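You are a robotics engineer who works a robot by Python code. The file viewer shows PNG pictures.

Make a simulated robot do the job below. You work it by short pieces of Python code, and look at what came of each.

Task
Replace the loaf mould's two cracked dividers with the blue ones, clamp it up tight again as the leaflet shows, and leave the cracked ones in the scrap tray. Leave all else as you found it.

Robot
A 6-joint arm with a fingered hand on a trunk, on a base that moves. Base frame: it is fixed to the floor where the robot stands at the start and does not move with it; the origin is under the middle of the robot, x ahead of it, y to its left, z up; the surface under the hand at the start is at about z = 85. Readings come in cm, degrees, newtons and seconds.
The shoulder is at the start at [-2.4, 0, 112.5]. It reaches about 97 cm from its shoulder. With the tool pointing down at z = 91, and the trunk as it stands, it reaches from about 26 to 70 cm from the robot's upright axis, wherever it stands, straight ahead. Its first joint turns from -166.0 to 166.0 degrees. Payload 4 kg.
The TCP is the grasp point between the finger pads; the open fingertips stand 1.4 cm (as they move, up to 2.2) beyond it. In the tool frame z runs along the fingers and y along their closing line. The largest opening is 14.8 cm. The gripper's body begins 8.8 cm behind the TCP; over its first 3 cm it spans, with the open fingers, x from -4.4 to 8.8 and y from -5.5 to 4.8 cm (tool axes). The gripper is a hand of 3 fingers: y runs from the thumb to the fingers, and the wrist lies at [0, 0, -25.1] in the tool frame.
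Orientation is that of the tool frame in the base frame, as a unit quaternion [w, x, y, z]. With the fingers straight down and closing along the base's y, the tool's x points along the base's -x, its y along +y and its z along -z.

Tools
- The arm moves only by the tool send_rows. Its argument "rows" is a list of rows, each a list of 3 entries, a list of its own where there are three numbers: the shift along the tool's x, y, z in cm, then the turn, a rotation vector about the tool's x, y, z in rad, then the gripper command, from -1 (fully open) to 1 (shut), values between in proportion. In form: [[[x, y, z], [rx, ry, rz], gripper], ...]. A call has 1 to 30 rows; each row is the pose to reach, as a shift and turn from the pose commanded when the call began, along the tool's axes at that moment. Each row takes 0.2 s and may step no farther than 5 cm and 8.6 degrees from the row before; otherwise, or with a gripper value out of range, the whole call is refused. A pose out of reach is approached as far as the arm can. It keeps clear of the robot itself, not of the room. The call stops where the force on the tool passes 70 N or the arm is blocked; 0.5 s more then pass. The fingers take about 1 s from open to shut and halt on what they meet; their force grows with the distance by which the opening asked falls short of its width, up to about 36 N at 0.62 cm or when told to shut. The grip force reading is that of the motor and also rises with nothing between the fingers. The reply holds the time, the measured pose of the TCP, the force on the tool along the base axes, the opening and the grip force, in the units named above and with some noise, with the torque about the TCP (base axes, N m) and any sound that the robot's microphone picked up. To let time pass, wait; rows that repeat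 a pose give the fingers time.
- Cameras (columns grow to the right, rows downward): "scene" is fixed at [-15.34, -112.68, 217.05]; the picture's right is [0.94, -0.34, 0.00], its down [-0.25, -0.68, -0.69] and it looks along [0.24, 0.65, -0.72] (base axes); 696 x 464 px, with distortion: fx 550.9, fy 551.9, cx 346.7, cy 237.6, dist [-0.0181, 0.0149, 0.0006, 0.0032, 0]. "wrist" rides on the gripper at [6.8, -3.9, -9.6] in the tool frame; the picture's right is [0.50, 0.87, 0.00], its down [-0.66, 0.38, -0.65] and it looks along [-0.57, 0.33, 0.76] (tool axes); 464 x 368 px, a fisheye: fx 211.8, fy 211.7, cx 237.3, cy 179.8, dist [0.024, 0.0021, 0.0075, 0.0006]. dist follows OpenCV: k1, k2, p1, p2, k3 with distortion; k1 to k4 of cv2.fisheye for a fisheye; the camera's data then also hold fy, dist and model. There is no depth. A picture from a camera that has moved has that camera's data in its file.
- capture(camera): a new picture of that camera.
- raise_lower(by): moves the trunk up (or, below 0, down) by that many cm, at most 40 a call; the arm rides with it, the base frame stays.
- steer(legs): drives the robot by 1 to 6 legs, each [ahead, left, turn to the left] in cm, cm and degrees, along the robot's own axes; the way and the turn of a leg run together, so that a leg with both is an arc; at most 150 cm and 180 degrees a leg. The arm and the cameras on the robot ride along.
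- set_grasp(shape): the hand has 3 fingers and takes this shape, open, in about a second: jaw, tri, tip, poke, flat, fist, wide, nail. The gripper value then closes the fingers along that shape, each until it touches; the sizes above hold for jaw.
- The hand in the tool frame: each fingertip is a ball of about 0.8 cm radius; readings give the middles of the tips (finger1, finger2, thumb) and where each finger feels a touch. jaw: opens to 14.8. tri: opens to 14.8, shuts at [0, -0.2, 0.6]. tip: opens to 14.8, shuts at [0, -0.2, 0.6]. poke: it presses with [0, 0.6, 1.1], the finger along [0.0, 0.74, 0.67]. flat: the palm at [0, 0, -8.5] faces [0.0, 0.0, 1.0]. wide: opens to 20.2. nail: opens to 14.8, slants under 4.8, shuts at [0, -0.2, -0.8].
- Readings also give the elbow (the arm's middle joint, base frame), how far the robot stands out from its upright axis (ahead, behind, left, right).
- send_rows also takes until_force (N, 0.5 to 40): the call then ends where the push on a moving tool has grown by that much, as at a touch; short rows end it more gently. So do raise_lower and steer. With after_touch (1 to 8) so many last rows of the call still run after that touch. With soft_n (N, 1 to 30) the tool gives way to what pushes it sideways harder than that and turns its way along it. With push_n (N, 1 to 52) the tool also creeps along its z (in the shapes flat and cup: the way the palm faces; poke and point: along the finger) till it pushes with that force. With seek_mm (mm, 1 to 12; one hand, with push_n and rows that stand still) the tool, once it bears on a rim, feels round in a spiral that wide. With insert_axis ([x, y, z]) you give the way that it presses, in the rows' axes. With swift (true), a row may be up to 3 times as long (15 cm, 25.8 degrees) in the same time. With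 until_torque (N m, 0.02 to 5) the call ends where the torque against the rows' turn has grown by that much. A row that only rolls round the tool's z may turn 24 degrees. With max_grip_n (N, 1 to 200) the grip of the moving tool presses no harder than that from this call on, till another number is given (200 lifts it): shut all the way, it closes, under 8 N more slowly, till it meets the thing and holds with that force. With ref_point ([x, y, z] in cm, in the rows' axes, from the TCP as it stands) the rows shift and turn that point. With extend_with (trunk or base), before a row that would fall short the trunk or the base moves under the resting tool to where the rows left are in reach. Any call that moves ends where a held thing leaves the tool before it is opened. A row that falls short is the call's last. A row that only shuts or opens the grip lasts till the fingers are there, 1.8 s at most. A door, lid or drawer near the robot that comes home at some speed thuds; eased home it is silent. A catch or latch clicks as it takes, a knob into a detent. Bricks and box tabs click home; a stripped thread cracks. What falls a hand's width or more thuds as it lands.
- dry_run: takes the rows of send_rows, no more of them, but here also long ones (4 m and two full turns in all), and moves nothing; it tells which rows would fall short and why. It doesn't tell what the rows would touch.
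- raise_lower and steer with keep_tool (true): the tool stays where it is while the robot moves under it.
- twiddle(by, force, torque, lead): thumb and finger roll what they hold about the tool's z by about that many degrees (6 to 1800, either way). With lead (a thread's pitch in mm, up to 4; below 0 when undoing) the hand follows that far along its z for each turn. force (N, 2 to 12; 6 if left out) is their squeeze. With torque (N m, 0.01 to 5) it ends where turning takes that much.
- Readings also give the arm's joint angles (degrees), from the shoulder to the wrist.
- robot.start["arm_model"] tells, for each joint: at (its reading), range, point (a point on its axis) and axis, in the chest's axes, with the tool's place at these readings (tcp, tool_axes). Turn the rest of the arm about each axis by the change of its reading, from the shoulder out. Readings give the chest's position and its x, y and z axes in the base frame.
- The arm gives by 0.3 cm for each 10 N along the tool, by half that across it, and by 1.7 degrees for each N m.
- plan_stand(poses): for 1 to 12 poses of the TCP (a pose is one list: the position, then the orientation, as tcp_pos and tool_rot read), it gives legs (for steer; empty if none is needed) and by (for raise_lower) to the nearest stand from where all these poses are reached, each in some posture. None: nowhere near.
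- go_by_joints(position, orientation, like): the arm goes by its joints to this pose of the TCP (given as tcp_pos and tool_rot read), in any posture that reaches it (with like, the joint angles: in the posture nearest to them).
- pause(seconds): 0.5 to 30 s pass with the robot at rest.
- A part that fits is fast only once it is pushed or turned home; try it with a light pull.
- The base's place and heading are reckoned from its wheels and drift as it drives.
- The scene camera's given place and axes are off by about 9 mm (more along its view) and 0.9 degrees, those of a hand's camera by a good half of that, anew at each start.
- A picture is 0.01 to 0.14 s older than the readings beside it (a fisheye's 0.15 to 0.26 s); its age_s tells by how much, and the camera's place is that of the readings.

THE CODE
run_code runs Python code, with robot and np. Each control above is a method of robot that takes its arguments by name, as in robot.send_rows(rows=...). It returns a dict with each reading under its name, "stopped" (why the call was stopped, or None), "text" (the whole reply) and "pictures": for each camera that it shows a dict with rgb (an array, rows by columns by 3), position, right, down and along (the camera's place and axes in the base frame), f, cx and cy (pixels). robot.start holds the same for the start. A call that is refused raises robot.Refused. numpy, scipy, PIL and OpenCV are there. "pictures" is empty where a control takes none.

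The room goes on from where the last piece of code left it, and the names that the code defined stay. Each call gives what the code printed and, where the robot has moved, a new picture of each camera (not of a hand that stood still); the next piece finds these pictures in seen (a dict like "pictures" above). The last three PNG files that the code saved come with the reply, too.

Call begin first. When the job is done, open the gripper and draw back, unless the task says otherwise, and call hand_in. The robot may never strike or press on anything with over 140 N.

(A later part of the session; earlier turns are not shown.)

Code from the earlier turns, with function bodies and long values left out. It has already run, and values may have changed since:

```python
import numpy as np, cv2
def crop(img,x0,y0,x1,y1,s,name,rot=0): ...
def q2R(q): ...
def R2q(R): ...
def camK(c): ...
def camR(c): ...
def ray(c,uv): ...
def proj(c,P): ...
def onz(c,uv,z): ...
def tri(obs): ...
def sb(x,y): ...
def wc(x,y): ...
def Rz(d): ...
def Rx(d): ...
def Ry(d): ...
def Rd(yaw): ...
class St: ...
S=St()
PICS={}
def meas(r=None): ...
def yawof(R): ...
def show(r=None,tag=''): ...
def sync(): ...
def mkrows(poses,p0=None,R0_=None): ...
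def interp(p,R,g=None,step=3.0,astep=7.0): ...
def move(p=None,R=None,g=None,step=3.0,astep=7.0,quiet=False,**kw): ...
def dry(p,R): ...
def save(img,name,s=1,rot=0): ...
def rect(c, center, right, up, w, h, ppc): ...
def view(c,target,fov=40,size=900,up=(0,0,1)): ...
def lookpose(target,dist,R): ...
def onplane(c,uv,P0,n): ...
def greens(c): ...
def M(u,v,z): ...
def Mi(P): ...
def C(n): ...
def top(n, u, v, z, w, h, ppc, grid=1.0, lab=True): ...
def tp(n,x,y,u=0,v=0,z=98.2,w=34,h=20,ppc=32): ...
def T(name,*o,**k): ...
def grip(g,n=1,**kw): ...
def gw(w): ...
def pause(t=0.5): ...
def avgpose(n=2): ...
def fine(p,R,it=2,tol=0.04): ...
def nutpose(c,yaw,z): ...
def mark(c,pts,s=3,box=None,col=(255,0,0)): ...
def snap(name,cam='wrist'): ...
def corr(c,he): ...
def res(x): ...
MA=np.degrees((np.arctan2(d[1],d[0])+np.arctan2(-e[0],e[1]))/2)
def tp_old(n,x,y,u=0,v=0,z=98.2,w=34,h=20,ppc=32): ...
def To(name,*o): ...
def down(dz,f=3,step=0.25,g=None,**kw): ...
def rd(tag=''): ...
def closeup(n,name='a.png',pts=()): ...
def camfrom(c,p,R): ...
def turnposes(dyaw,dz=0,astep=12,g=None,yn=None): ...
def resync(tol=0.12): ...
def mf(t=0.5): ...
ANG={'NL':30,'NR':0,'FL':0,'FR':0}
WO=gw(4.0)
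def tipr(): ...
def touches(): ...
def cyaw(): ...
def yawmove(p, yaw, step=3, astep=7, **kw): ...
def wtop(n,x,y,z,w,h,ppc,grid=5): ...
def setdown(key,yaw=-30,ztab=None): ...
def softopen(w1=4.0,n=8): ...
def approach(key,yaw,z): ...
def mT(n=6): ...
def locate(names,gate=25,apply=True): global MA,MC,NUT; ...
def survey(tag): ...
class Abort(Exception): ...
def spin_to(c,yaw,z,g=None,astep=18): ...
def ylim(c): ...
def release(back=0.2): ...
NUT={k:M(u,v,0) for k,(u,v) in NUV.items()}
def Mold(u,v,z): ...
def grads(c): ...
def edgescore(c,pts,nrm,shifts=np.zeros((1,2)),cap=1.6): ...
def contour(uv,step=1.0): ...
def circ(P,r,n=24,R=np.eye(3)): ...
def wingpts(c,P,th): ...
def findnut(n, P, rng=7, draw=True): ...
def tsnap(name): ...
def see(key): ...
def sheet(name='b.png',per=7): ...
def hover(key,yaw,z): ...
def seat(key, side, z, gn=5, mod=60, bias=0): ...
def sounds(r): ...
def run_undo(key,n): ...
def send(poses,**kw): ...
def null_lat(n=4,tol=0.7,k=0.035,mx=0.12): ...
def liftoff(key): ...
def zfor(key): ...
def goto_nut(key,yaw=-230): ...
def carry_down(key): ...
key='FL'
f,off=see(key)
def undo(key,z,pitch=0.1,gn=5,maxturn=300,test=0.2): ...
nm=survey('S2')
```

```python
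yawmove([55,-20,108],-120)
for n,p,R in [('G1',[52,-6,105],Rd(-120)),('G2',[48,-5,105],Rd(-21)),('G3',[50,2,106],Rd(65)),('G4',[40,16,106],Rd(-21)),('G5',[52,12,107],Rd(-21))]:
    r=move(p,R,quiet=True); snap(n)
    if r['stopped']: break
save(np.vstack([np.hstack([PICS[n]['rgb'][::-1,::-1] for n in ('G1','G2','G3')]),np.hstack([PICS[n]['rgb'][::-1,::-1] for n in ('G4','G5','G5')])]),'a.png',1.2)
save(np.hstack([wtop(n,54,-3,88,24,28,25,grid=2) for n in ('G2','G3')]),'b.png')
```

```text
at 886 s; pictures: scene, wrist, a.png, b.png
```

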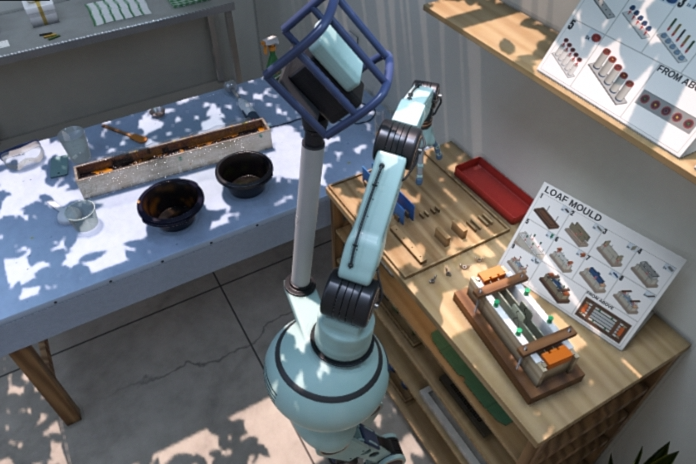

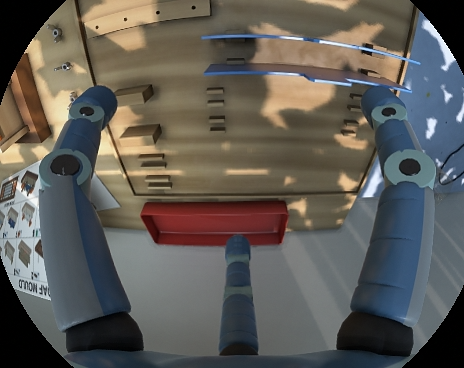

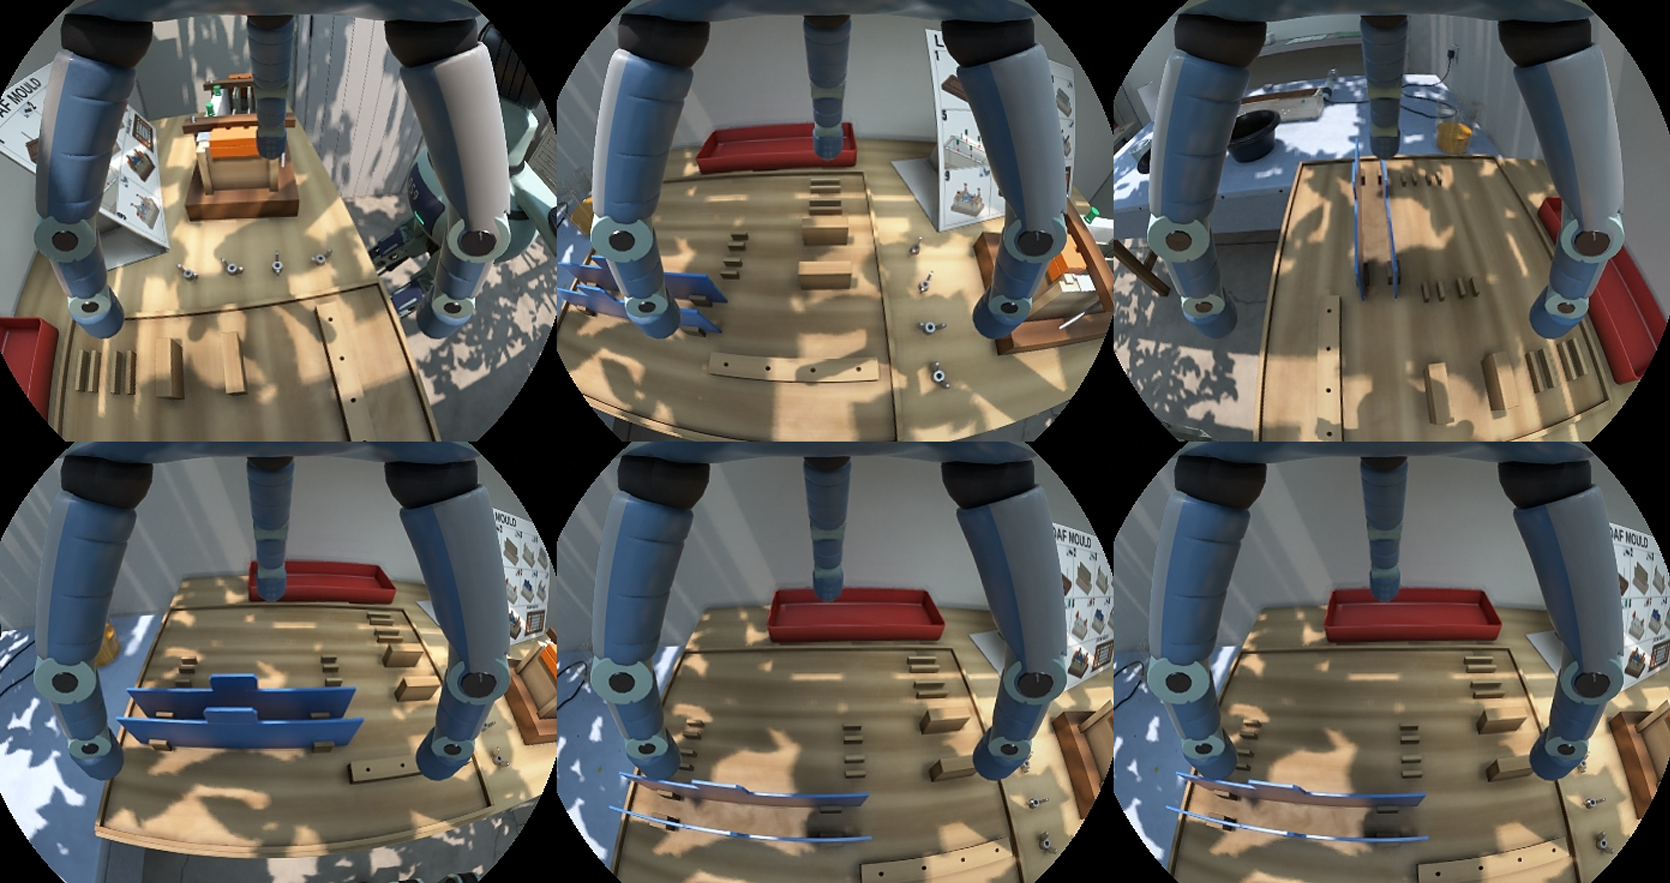

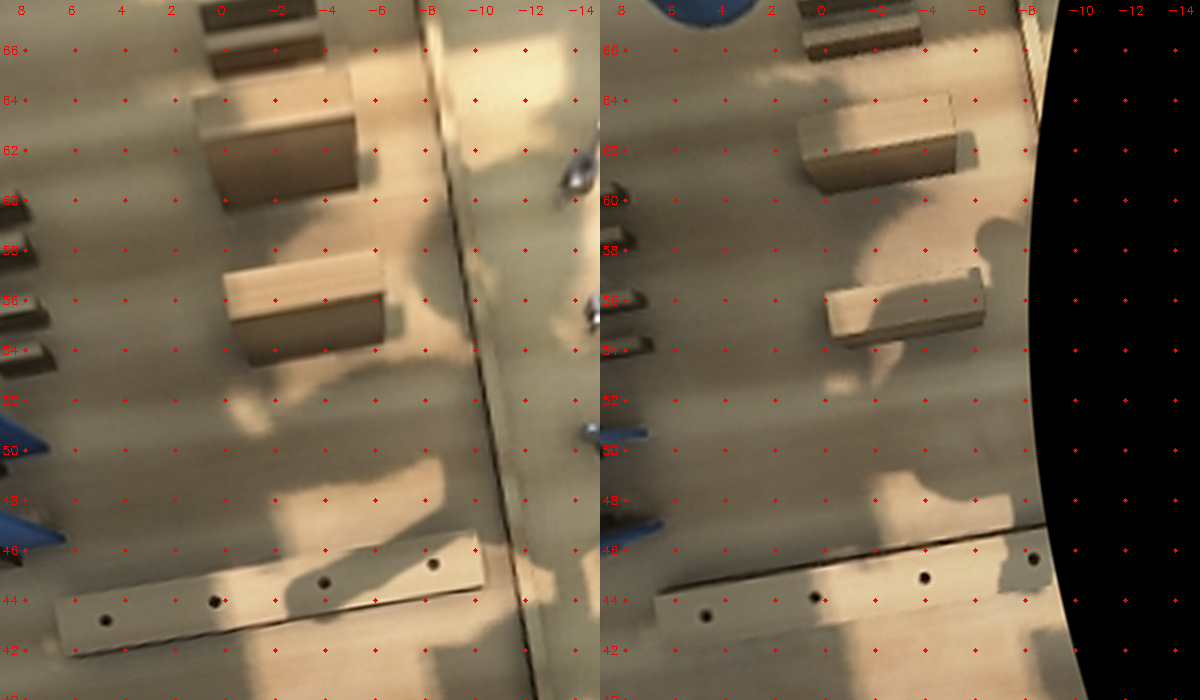

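```python
def wp(n,px,py,x=54,y=-3,z=88,w=24,h=28,ppc=25):
    c=C(n); P=np.array([x-(py-h*ppc/2)/ppc,y-(px-w*ppc/2)/ppc,z]); return (c,proj(c,P))
def TT(name,*o):
    P,e=tri(o); print(name,P,e); return P
TT('blk1 NL',wp('G2',230,319),wp('G3',232,336)); TT('blk1 NR',wp('G2',385,290),wp('G3',387,311)); TT('blk1 FL',wp('G2',222,273),wp('G3',226,290))
TT('blk2 NL',wp('G2',201,139),wp('G3',204,160)); TT('blk2 NR',wp('G2',356,112),wp('G3',356,132))
TT('h1',wp('G2',105,621),wp('G3',106,616)); TT('h4',wp('G2',433,564),wp('G3',434,559))
save(np.vstack([mark(C('G4'),[],4,(150,90,390,200))[::-1,::-1],mark(C('G5'),[],4,(190,10,430,120))[::-1,::-1]]),'a.png')
save(np.hstack([mark(C('G3'),[],4,(210,90,310,270))[::-1,::-1],np.vstack([mark(C('G5'),[],4,(130,180,300,270))[::-1,::-1],mark(C('G2'),[],4,(200,200,370,290))[::-1,::-1]])]),'b.png')
```

```text
blk1 NL [54.32 -0.59 89.65] [[-0.0, -0.0], [0.0, 0.0]]
blk1 NR [55.19 -6.39 90.  ] [[-0.0, -0.0], [-0.0, 0.1]]
blk1 FL [56.04 -0.32 89.64] [[-0.3, -0.1], [0.0, 0.3]]
blk2 NL [60.8   0.4  89.96] [[-0.1, -0.0], [0.0, 0.1]]
blk2 NR [61.89 -5.28 89.85] [[0.2, -0.0], [-0.0, -0.2]]
h1 [43.21  4.99 87.47] [[-0.2, -0.1], [0.0, 0.2]]
h4 [45.54 -8.39 87.46] [[-0.2, -0.0], [-0.0, 0.2]]
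at 886 s; pictures: a.png, b.png
```

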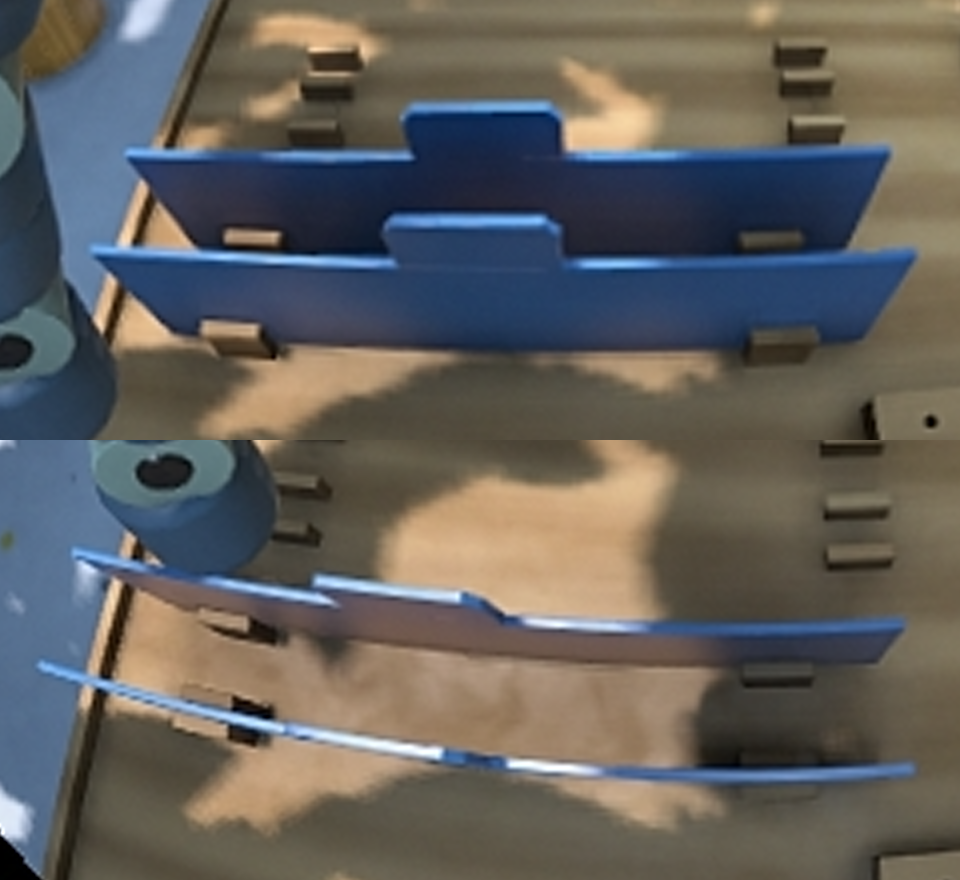

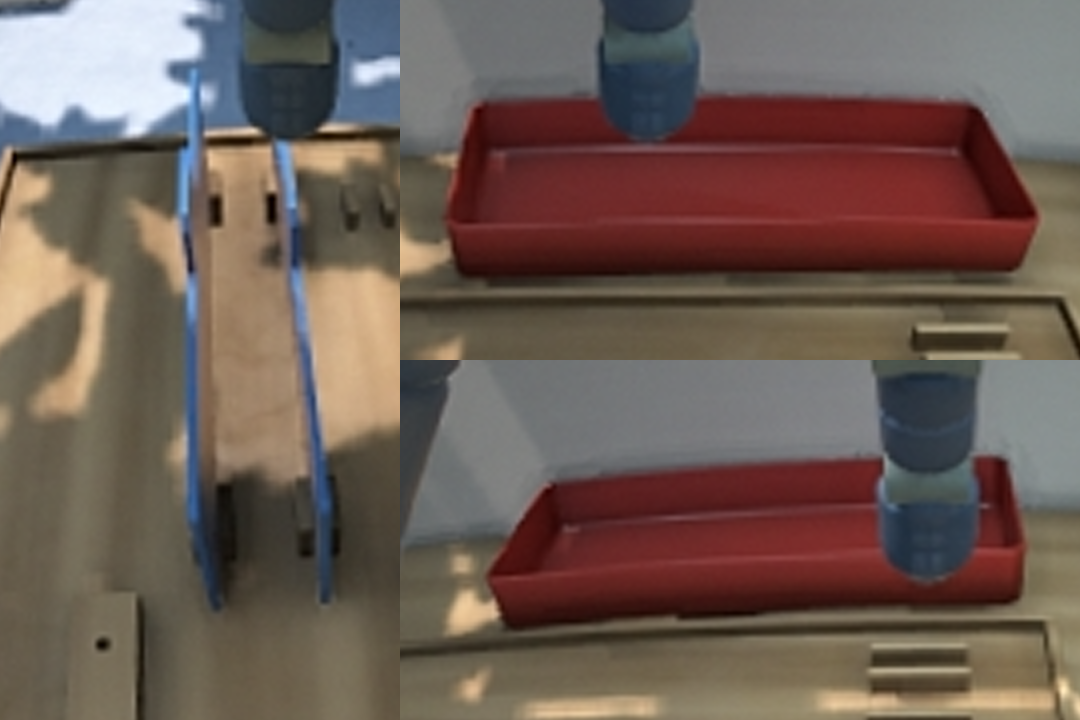

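```python
def rp(n,x,y,box,s=4): return (C(n),np.array([box[2]-(x+.5)/s-.5,box[3]-(y+.5)/s-.5]))
b4=(150,90,390,200); b5=(190,10,430,120); b3=(210,90,310,270); t5=(130,180,300,270); t2=(200,200,370,290)
BN_L=TT('blueN topL',rp('G4',93,250,b4),rp('G5',40,224,b5),rp('G3',195,70,b3))
BN_R=TT('blueN topR',rp('G4',916,253,b4),rp('G5',913,329,b5),rp('G3',196,522,b3))
BF_L=TT('blueF topL',rp('G4',127,152,b4),rp('G5',74,112,b5))
BF_R=TT('blueF topR',rp('G4',890,150,b4),rp('G5',904,183,b5),rp('G3',325,480,b3))
TT('blueN botR',rp('G4',862,343,b4),rp('G3',216,608,b3)); TT('blueF botR',rp('G5',878,222,b5),rp('G3',325,603,b3))
TT('tabF L',rp('G4',412,104,b4),rp('G5',314,138,b5)); TT('tabF R',rp('G4',550,103,b4),rp('G5',466,156,b5))
TR=[TT('tray NL',rp('G5',47,218,t5),rp('G2',88,216,t2)),TT('tray NR',rp('G5',638,218,t5),rp('G2',626,186,t2)),TT('tray FR',rp('G5',575,104,t5),rp('G2',605,97,t2)),TT('tray FL',rp('G5',80,103,t5),rp('G2',152,124,t2))]
TT('tray botNL',rp('G5',62,274,t5),rp('G2',108,267,t2))
print(np.linalg.norm(BN_L-BN_R),np.linalg.norm(BF_L-BF_R),(BN_L+BN_R)/2,(BF_L+BF_R)/2)
```

```text
blueN topL [42.07 33.62 92.74] [[-0.4, -0.2], [0.6, 0.4], [0.1, -0.1]]
blueN topR [46.66  7.32 92.66] [[-0.5, -0.8], [0.2, 0.7], [-0.1, 0.4]]
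blueF topL [45.98 34.24 92.83] [[-0.6, -0.6], [0.7, 0.6]]
blueF topR [50.28  8.28 93.59] [[-0.5, 1.7], [2.2, -0.2], [1.3, -1.7]]
blueN botR [46.72  7.46 85.97] [[0.1, 0.2], [0.2, -0.1]]
blueF botR [50.69  7.92 86.27] [[0.1, 0.3], [0.2, -0.1]]
tabF L [47.82 23.16 95.6 ] [[-0.6, -0.5], [0.8, 0.5]]
tabF R [48.58 19.01 95.53] [[-1.0, -0.7], [1.3, 0.8]]
tray NL [76.08 26.19 88.97] [[0.1, -0.3], [-0.1, 0.3]]
tray NR [81.92 -4.94 88.94] [[-0.0, 0.1], [0.0, -0.1]]
tray FR [93.11 -2.78 89.06] [[0.0, -0.0], [-0.0, 0.0]]
tray FL [87.43 28.01 88.92] [[-0.0, 0.1], [0.0, -0.1]]
tray botNL [75.77 25.85 85.35] [[0.1, -0.3], [-0.1, 0.3]]
26.693445486179893 26.33009968006927 [44.36 20.47 92.7 ] [48.13 21.26 93.21]
at 886 s; pictures: none, as the robot has not moved
```

```python
move([52,-20,107],Rd(0),quiet=True)
grip(gw(4.0),max_grip_n=8)
yawmove(M(0.05,-9.25,104),0); move(M(0.05,-9.25,100.6),step=1,quiet=True); resync(0.08); move(M(0.05,-9.25,100.6),Rd(MA),quiet=True)
tsnap('BR1'); rd()
save(np.hstack([top('BR1',0,-10,z,10,20,45,grid=1) for z in (97.8,97.55)]),'a.png')
```

```text
t=896.3 uvz [  0.04  -9.21 100.56] yaw 0.0 F [0.14, -0.26, -0.19] T [-0.03, 0.0, -0.01] w 4.02 ff 0.1 tips [[2.42, 1.41, 0.68], [-2.42, 1.34, 0.55], [0.01, -2.82, 0.6]] touch None stop None []
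at 896 s; pictures: scene, wrist, a.png
```

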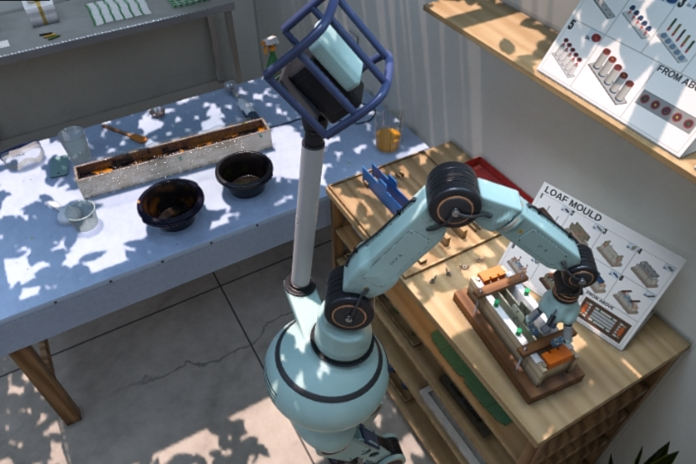

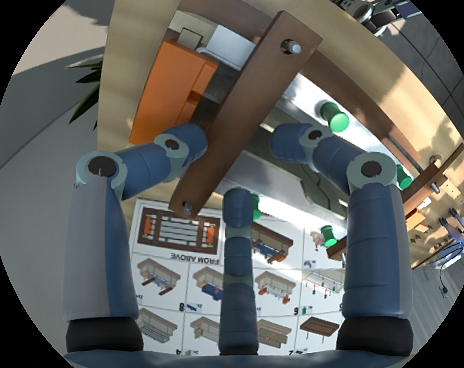

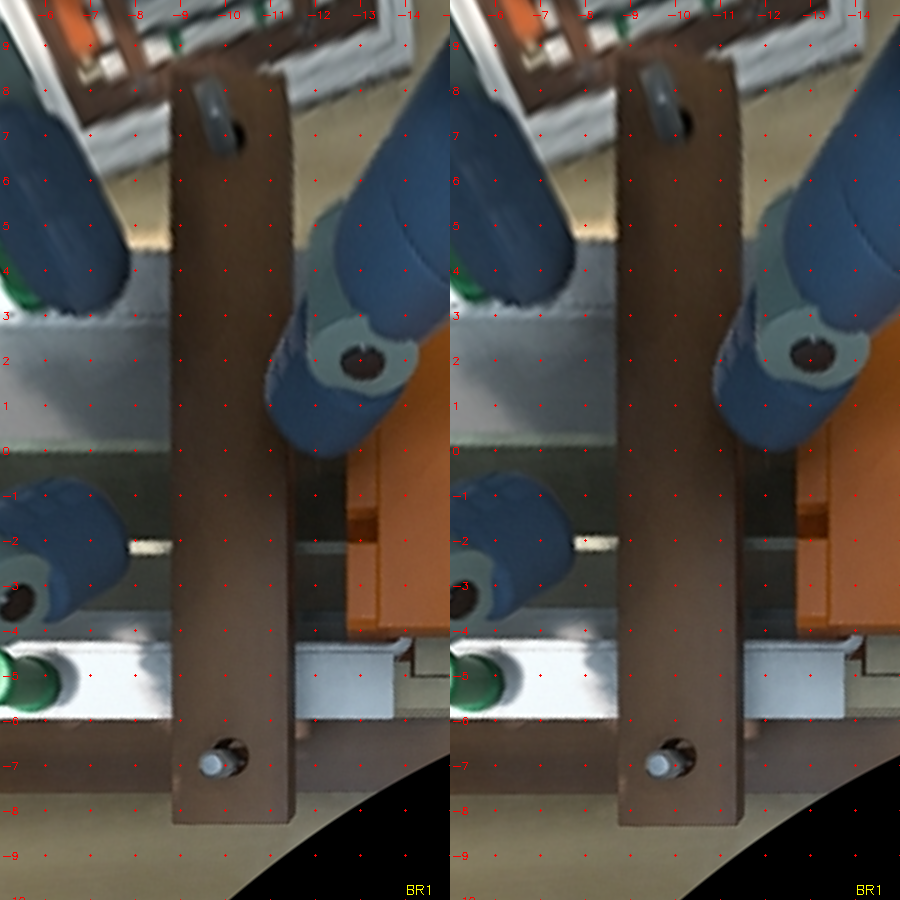

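```python
move(S.p+[0,0,3.5],quiet=True)
yawmove(M(0.05,-9.5,104),-180); grip(gw(10.1))
move(M(0.05,-9.5,100.6),step=1,quiet=True); resync(0.08); move(M(0.05,-9.5,100.6),Rd(MA-180),quiet=True)
tsnap('BR2'); rd()
def tipsW(n=None):
    p,R=meas(); return [p+R@np.array(t) for t in S.r['fingertips']]
def drawtips(im,u,v,w,h,ppc,r=0.88):
    for P in tipsW():
        q=Mi(P); cv2.circle(im,(int(w*ppc/2-(q[1]-v)*ppc),int(h*ppc/2-(q[0]-u)*ppc)),int(r*ppc),(0,255,0),1)
    return im
save(np.hstack([drawtips(top('BR2',0,-9,z,14,20,40,grid=1),0,-9,14,20,40) for z in (97.8,97.3)]),'a.png')
```

```text
t=906.4 uvz [ -0.03  -9.39 100.54] yaw -179.9 F [0.42, -0.27, -0.25] T [0.02, 0.02, -0.01] w 10.19 ff 0.1 tips [[5.09, 2.86, 0.56], [-5.08, 2.93, 0.59], [0.03, -5.89, 0.62]] touch None stop None []
at 906 s; pictures: scene, wrist, a.png
```

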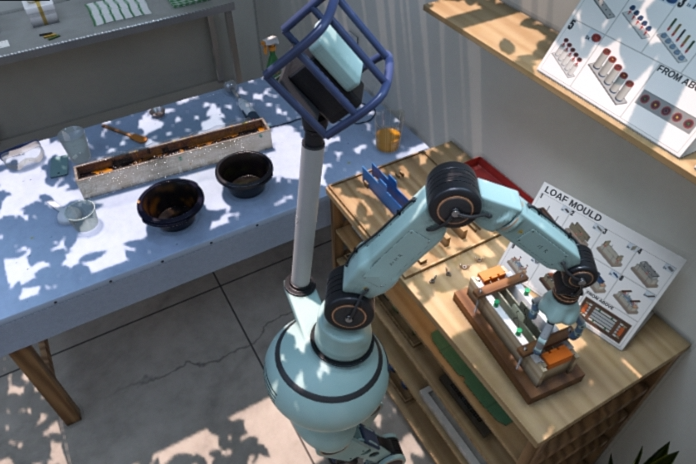

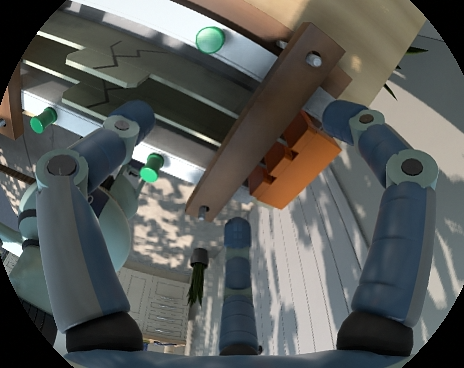

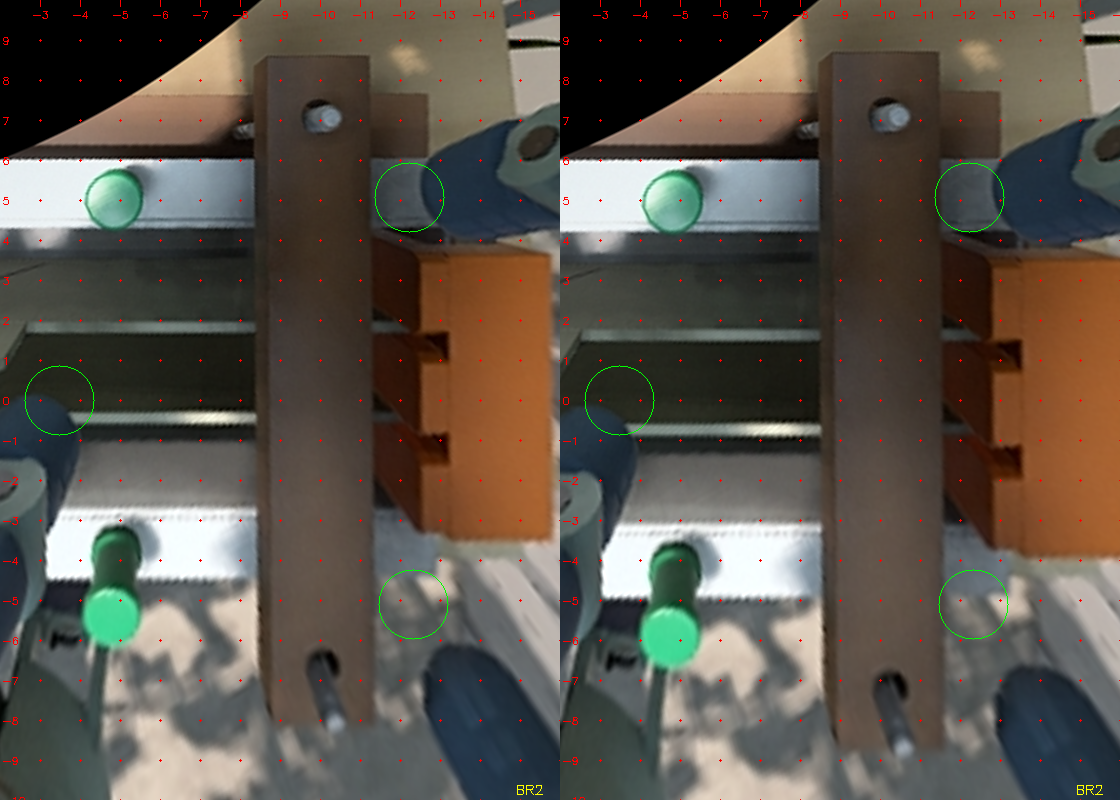

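```python
move(M(0.1,-9.55,100.3),quiet=True)
r=down(1.8,3,0.12); rd('down'); print(r['stopped'])
if not r['stopped']:
    grip(1.0,max_grip_n=5); pause(1.5); rd('grip'); print(S.r['mean force'])
snap('tmp'); save(PICS['tmp']['rgb'],'a.png',2.5,2)
```

```text
down t=910.5 uvz [ 0.22 -9.73 98.56] yaw -179.9 F [0.3, -0.6, 0.3] T [-0.03, -0.01, 0.0] w 10.19 ff 0.0 tips [[5.09, 2.86, 0.56], [-5.08, 2.93, 0.59], [0.03, -5.89, 0.62]] touch None stop None []
None
grip t=915.5 uvz [ 0.18 -9.95 98.66] yaw -179.6 F [-1.53, -5.67, 0.39] T [-0.04, 0.03, 0.11] w 3.57 ff 0.1 tips [[3.58, 2.09, 0.52], [-1.87, 1.83, 0.88], [-0.04, -2.12, 0.61]] touch [None, [-1.91, 1.23, 0.92], None] stop None []
[-1.53, -5.67, 0.39]
at 916 s; pictures: scene, wrist, a.png
```

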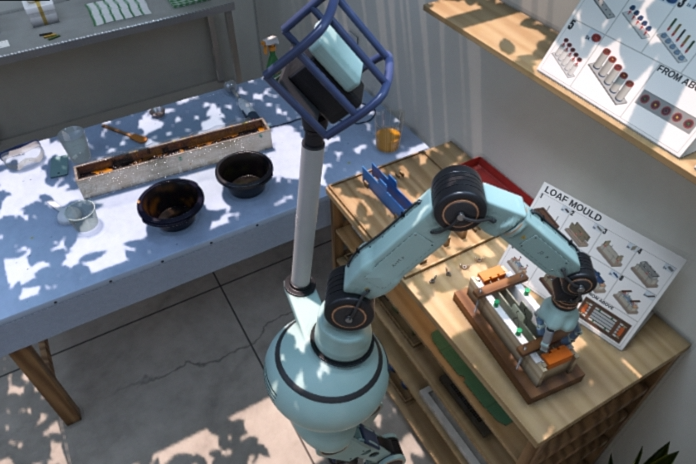

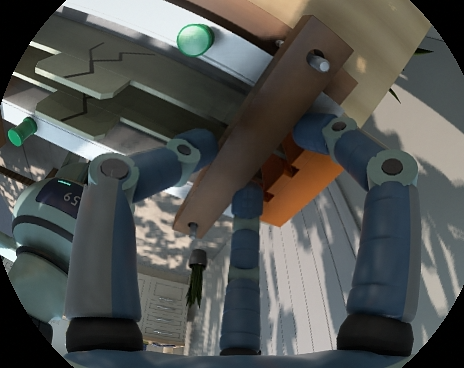

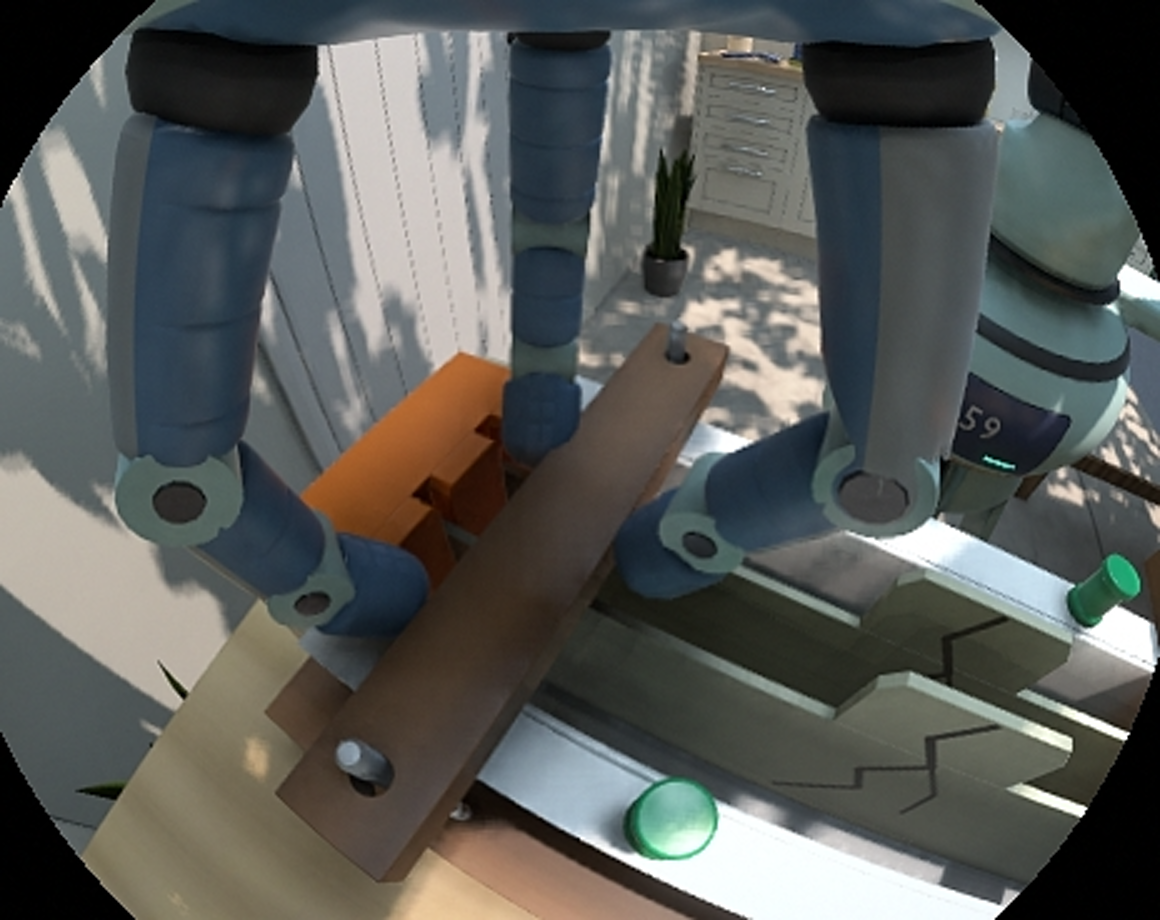

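```python
sync()
send([(M(0.15,-10.3,98.7),S.R,gw(5.2))]*2); rd('relieve')
move(S.p+[0,0,2.2],step=0.5,quiet=True,until_force=5); grip(gw(4.3)); rd()
resync(0.08); move(M(0.1,-10.5,100.5),Rd(MA-180),quiet=True); tsnap('BR3')
save(np.hstack([drawtips(top('BR3',0,-9,z,14,20,40,grid=1),0,-9,14,20,40) for z in (97.75,97.3)]),'a.png')
```

```text
relieve t=916.9 uvz [  0.16 -10.16  98.58] yaw -179.9 F [-0.2, -0.7, 0.3] T [0.01, 0.01, 0.01] w 5.66 ff 0.0 tips [[2.98, 1.81, 0.62], [-3.42, 1.9, 0.49], [0.07, -3.5, 0.65]] touch [[3.01, 1.15, 0.61], [-3.49, 1.13, 0.64], None] stop None []
 t=919.4 uvz [  0.15  -9.97 100.84] yaw -179.9 F [0.19, -0.13, 0.18] T [0.0, -0.02, 0.01] w 4.29 ff 0.1 tips [[2.52, 1.51, 0.59], [-2.5, 1.5, 0.67], [-0.03, -3.0, 0.59]] touch None stop None []
at 921 s; pictures: scene, wrist, a.png
```

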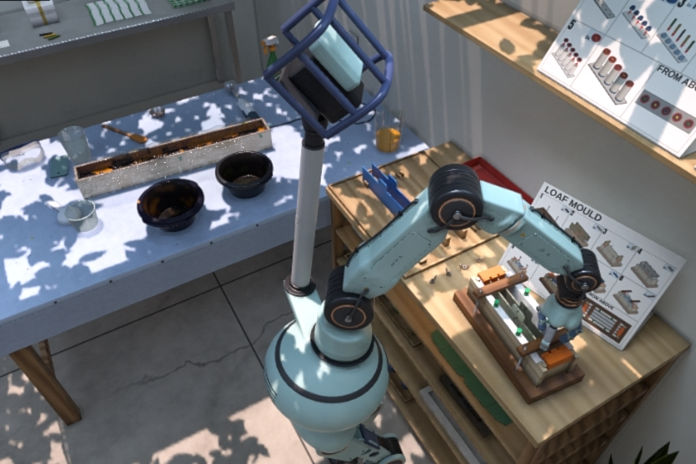

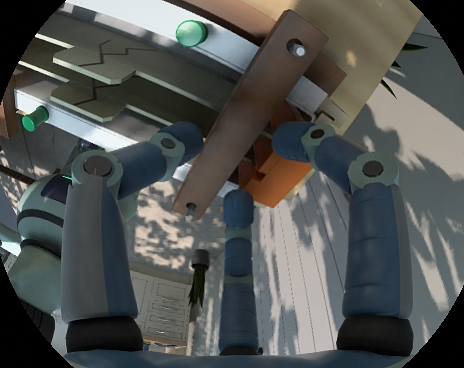

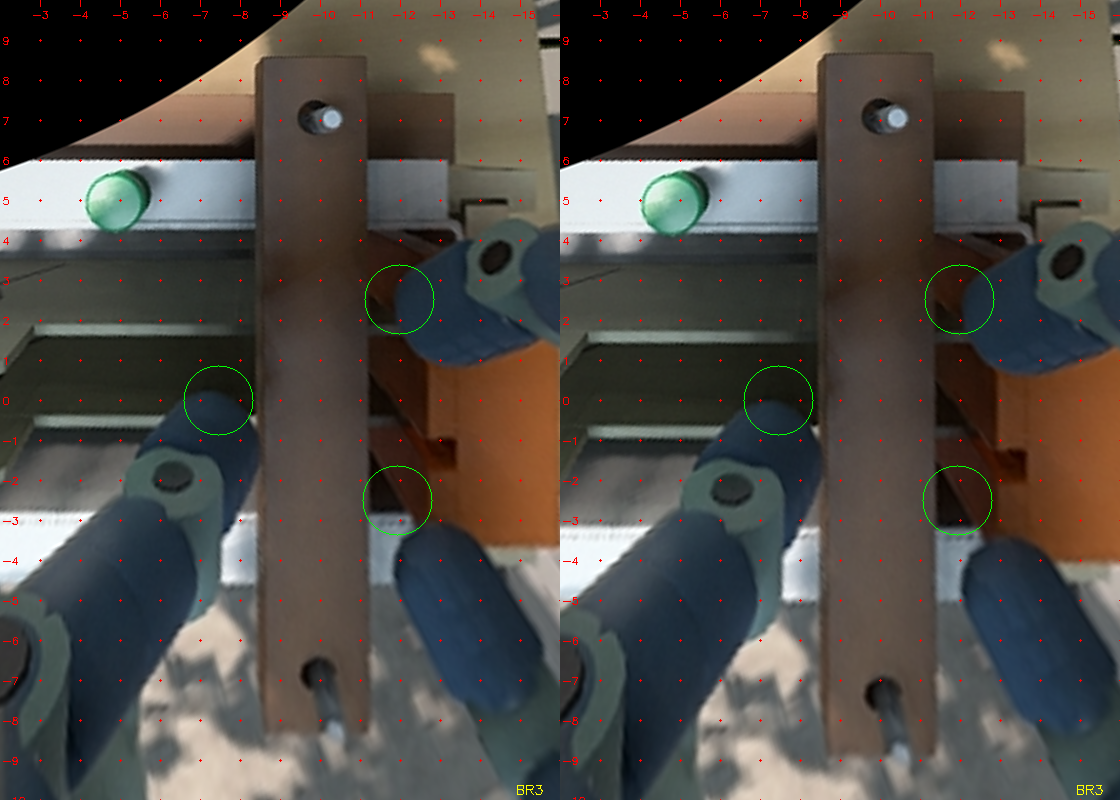

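```python
move(S.p+Rz(MA)@[0.05,-0.03,0],quiet=True)
r=down(S.p[2]-98.3,3,0.12); rd('down'); print(r['stopped'])
grip(1.0,max_grip_n=7); pause(1.5); rd('grip')
print(null_lat()); rd()
snap('tmp'); save(PICS['tmp']['rgb'],'a.png',2.5,2)
```

```text
down t=925.5 uvz [  0.17 -10.45  98.27] yaw -180.4 F [0.4, -0.8, 0.3] T [0.0, 0.01, -0.02] w 4.37 ff 0.0 tips [[2.62, 1.52, 0.68], [-2.5, 1.5, 0.67], [-0.03, -3.0, 0.59]] touch None stop None []
None
grip t=927.9 uvz [  0.   -10.64  98.19] yaw -180.4 F [-0.88, -3.62, 0.22] T [0.01, 0.02, -0.05] w 2.5 ff 7.4 tips [[1.48, 1.09, 0.4], [-0.57, 1.08, 0.67], [0.05, -2.54, 0.59]] touch [[1.46, 0.46, 0.4], [-0.54, 0.44, 0.68], [-0.01, -2.08, 0.64]] stop None []
[ 0.79 -0.36  0.55]
 t=931.2 uvz [ -0.02 -10.74  98.19] yaw -180.6 F [0.1, 0.4, 0.7] T [0.04, -0.02, -0.06] w 2.63 ff 6.7 tips [[1.64, 0.92, 0.39], [-0.56, 0.89, 0.59], [0.02, -2.88, 0.62]] touch [[1.64, 0.29, 0.34], [-0.61, 0.29, 0.7], [0.02, -2.32, 0.63]] stop None []
at 932 s; pictures: scene, wrist, a.png
```

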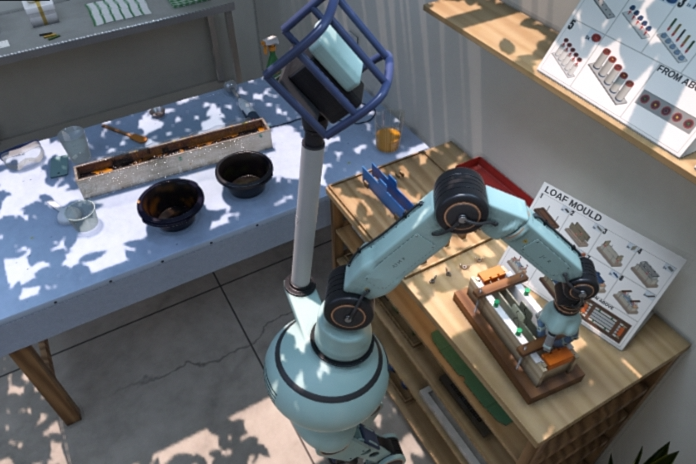

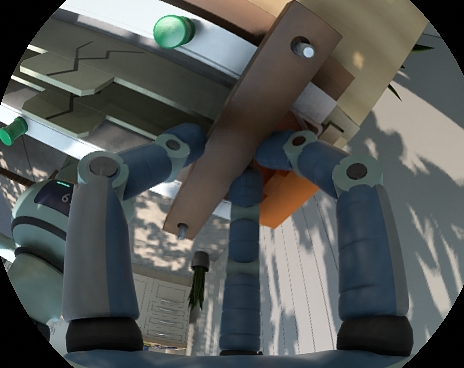

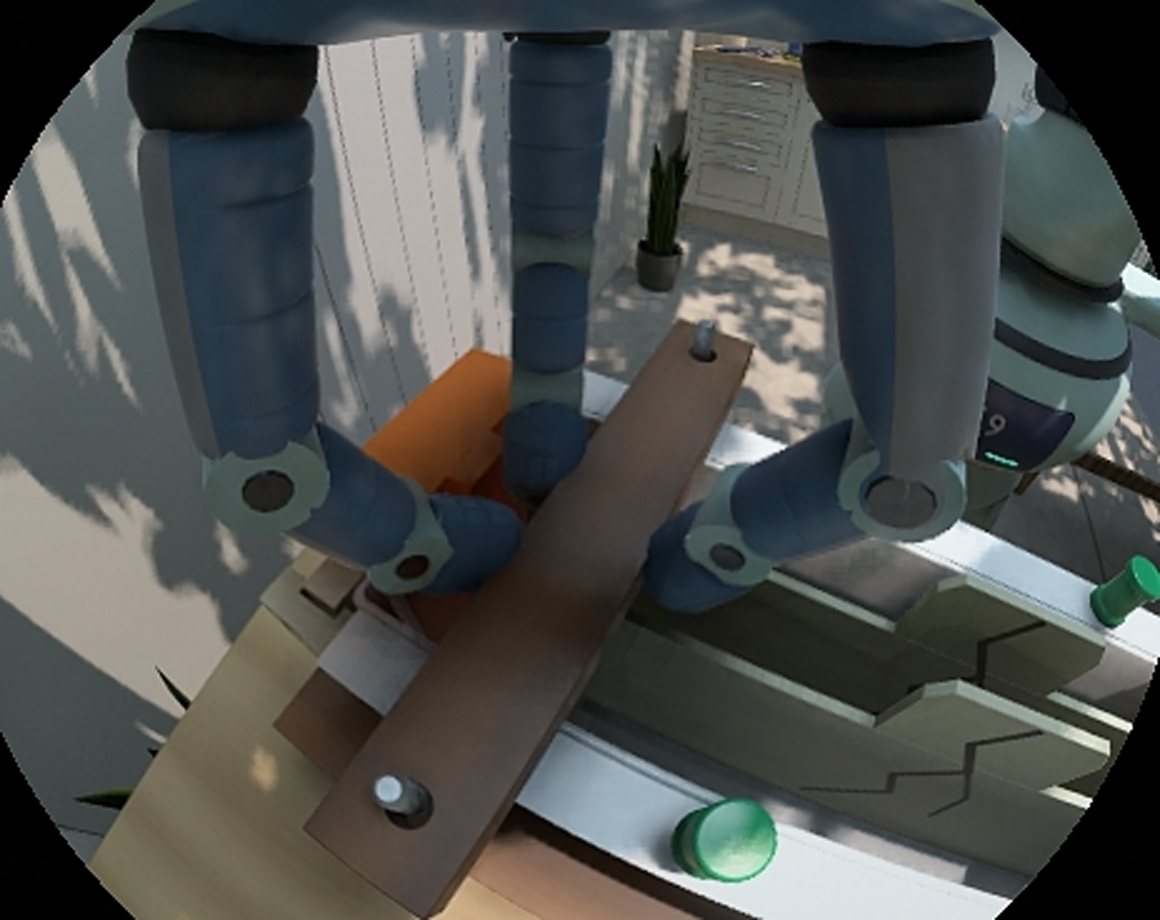

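```python
def lift(total,step=0.3,fmax=4,null=True):
    z0=S.p[2]; done=0
    while done<total-1e-6:
        d=min(step,total-done); move(S.p+[0,0,d],quiet=True); done+=d; F=mf()
        print('%.1f'%done,F,S.r['torque'],S.r['grip_width'],tipr())
        if F[2]<-fmax: raise Abort
        if null and np.hypot(*F[:2])>1.5: null_lat(2)
lift(2.8,0.4)
move(S.p+[0,0,3],step=0.8,quiet=True); tsnap('BR4'); rd(); save(PICS['BR4']['rgb'],'a.png',2.5,2)
```

```text
0.4 [ 0.09 -0.78 -0.19] [-0.01, -0.01, -0.07] 2.55 [1.87 1.13 2.88]
0.8 [ 0.01 -0.76 -0.51] [0.0, 0.04, -0.05] 2.55 [1.87 1.13 2.88]
1.2 [ 0.19 -0.55 -0.44] [-0.05, 0.0, -0.06] 2.55 [1.87 1.13 2.88]
1.6 [-0.12 -0.25 -0.22] [-0.02, 0.04, -0.01] 2.55 [1.87 1.13 2.88]
2.0 [ 0.13 -0.42 -0.77] [-0.02, -0.04, -0.04] 2.55 [1.87 1.13 2.88]
2.4 [ 0.18 -0.43 -0.61] [-0.01, 0.04, -0.01] 2.54 [1.87 1.13 2.88]
2.8 [-0.61 -0.06 -0.18] [0.01, -0.01, -0.01] 2.55 [1.86 0.92 2.88]
 t=940.6 uvz [  0.04 -10.83 104.03] yaw -180.4 F [0.0, -0.29, -0.76] T [0.01, -0.01, 0.02] w 2.55 ff 7.4 tips [[1.7, 0.75, 0.47], [-0.49, 0.78, 0.8], [0.02, -2.88, 0.62]] touch [[1.74, 0.26, 0.51], [-0.51, 0.3, 0.74], [0.04, -2.33, 0.66]] stop None []
at 941 s; pictures: scene, wrist, a.png
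```

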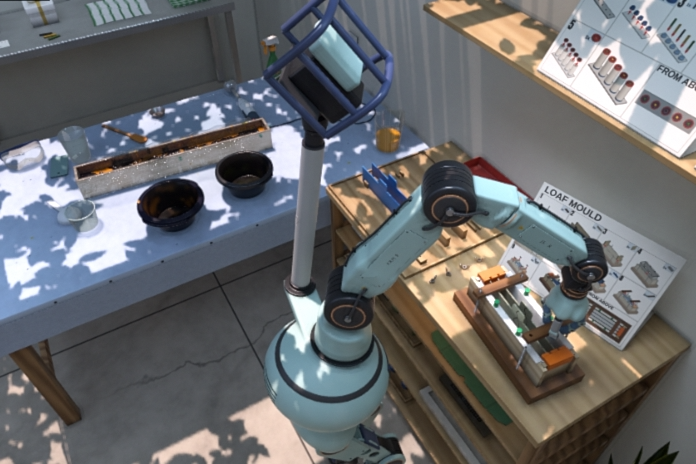

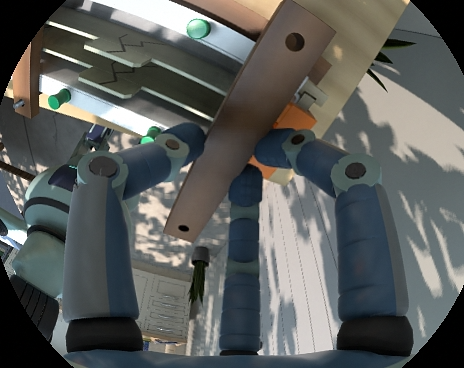

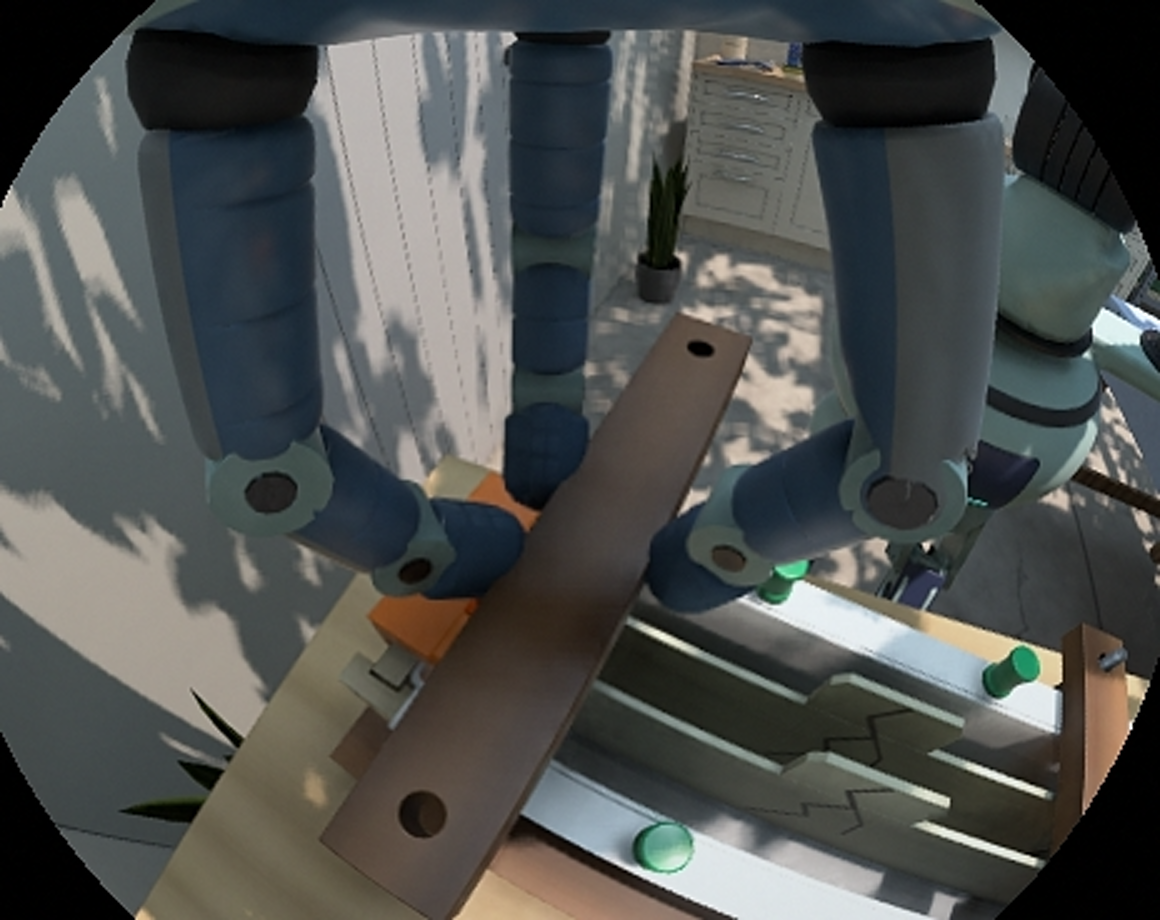

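```python
def lay(center,yaw_abs,ztouch,yoff=-1.03,wopen=4.6):
    R=Rd(yaw_abs); p=np.r_[center,0]-R@[0,yoff,0]
    yawmove([p[0],p[1],S.p[2]],yaw_abs-MA,step=2.2,astep=5)
    move([p[0],p[1],ztouch+2.5],step=1.5,quiet=True,until_force=6); resync(0.1); move([p[0],p[1],ztouch+1.0],R,step=0.8,quiet=True,until_force=4)
    r=down(1.8,2.0,0.1); print(r['stopped']); mf(); rd('touch'); return r
r=lay([58.9,-2.5],-170,91.4); snap('tmp'); save(PICS['tmp']['rgb'],'a.png',2,2)
```

```text
stopped in row 15: the force on the tool changed by as much as was asked; the commanded pose now lies on the row's line, as far along as the tool got
touch t=956.0 uvz [ 3.5  39.99 91.14] yaw -173.4 F [-0.11, 0.28, 0.65] T [0.0, 0.0, -0.02] w 2.55 ff 6.5 tips [[1.7, 0.75, 0.47], [-0.52, 0.79, 0.65], [-0.09, -2.91, 0.64]] touch [[1.65, 0.18, 0.47], [-0.49, 0.3, 0.7], [0.0, -2.27, 0.58]] stop None []
at 956 s; pictures: scene, wrist, a.png
```

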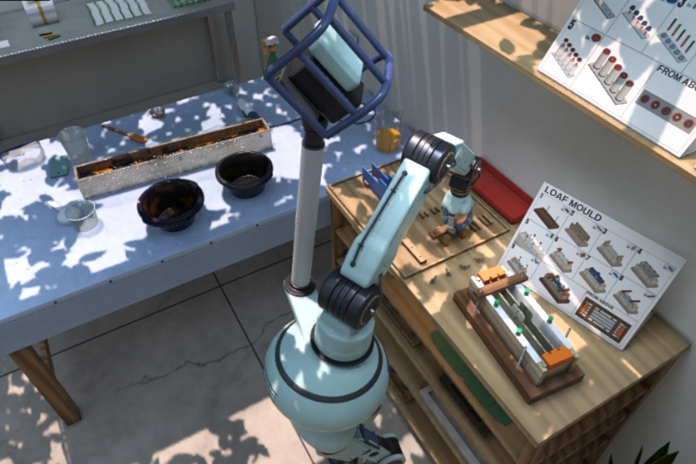

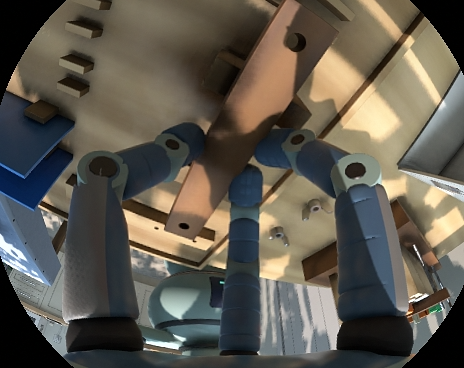

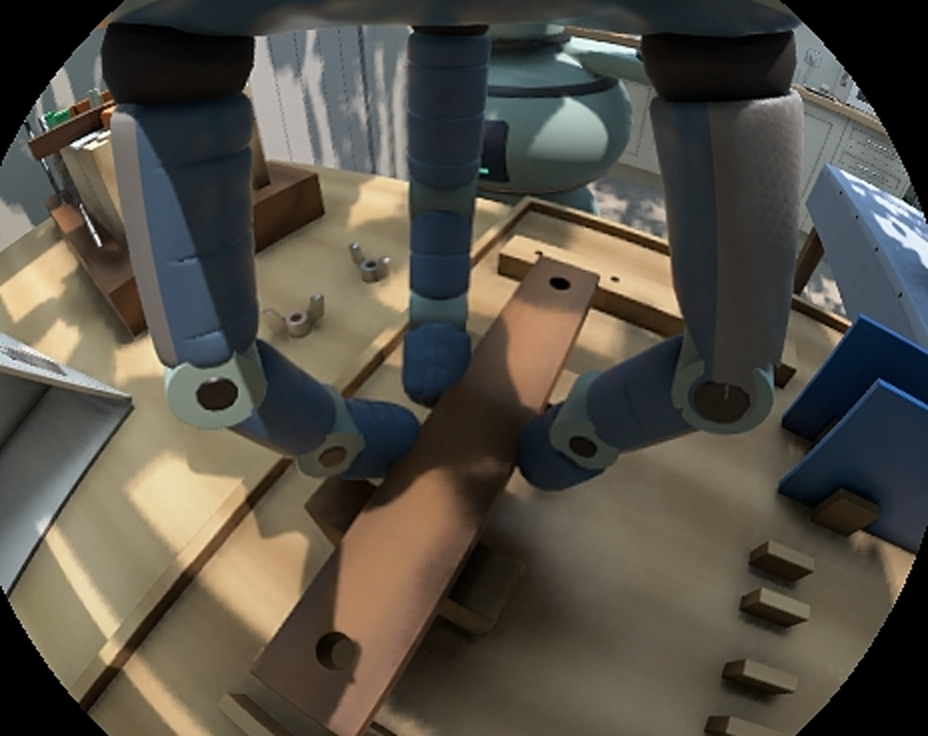

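```python
BARP={'R':(meas()[0].copy(),-170)}
send([(S.p+[0,0,0.05*i],S.R,gw(w)) for i,w in enumerate((3.0,3.5,4.0,4.5,4.8))]); move(S.p+[0,0,2.5],step=0.6,quiet=True); tsnap('BR5')
move([S.p[0],S.p[1],104],step=2.5,quiet=True)
grip(gw(4.4)); yawmove(M(0.0,10.5,104),0); move(M(0,10.5,100.5),step=1,quiet=True); resync(0.08); move(M(0,10.5,100.5),Rd(MA),quiet=True); tsnap('BL1'); rd()
save(np.hstack([drawtips(top('BL1',0,10,z,14,20,40,grid=1),0,10,14,20,40) for z in (97.75,97.3)]),'a.png')
```

```text
t=971.3 uvz [  0.07  10.57 100.54] yaw 0.1 F [0.17, 0.1, 0.14] T [0.06, -0.01, 0.01] w 4.58 ff 0.1 tips [[2.63, 1.59, 0.62], [-2.59, 1.46, 0.56], [0.0, -3.09, 0.57]] touch None stop None []
at 971 s; pictures: scene, wrist, a.png
```

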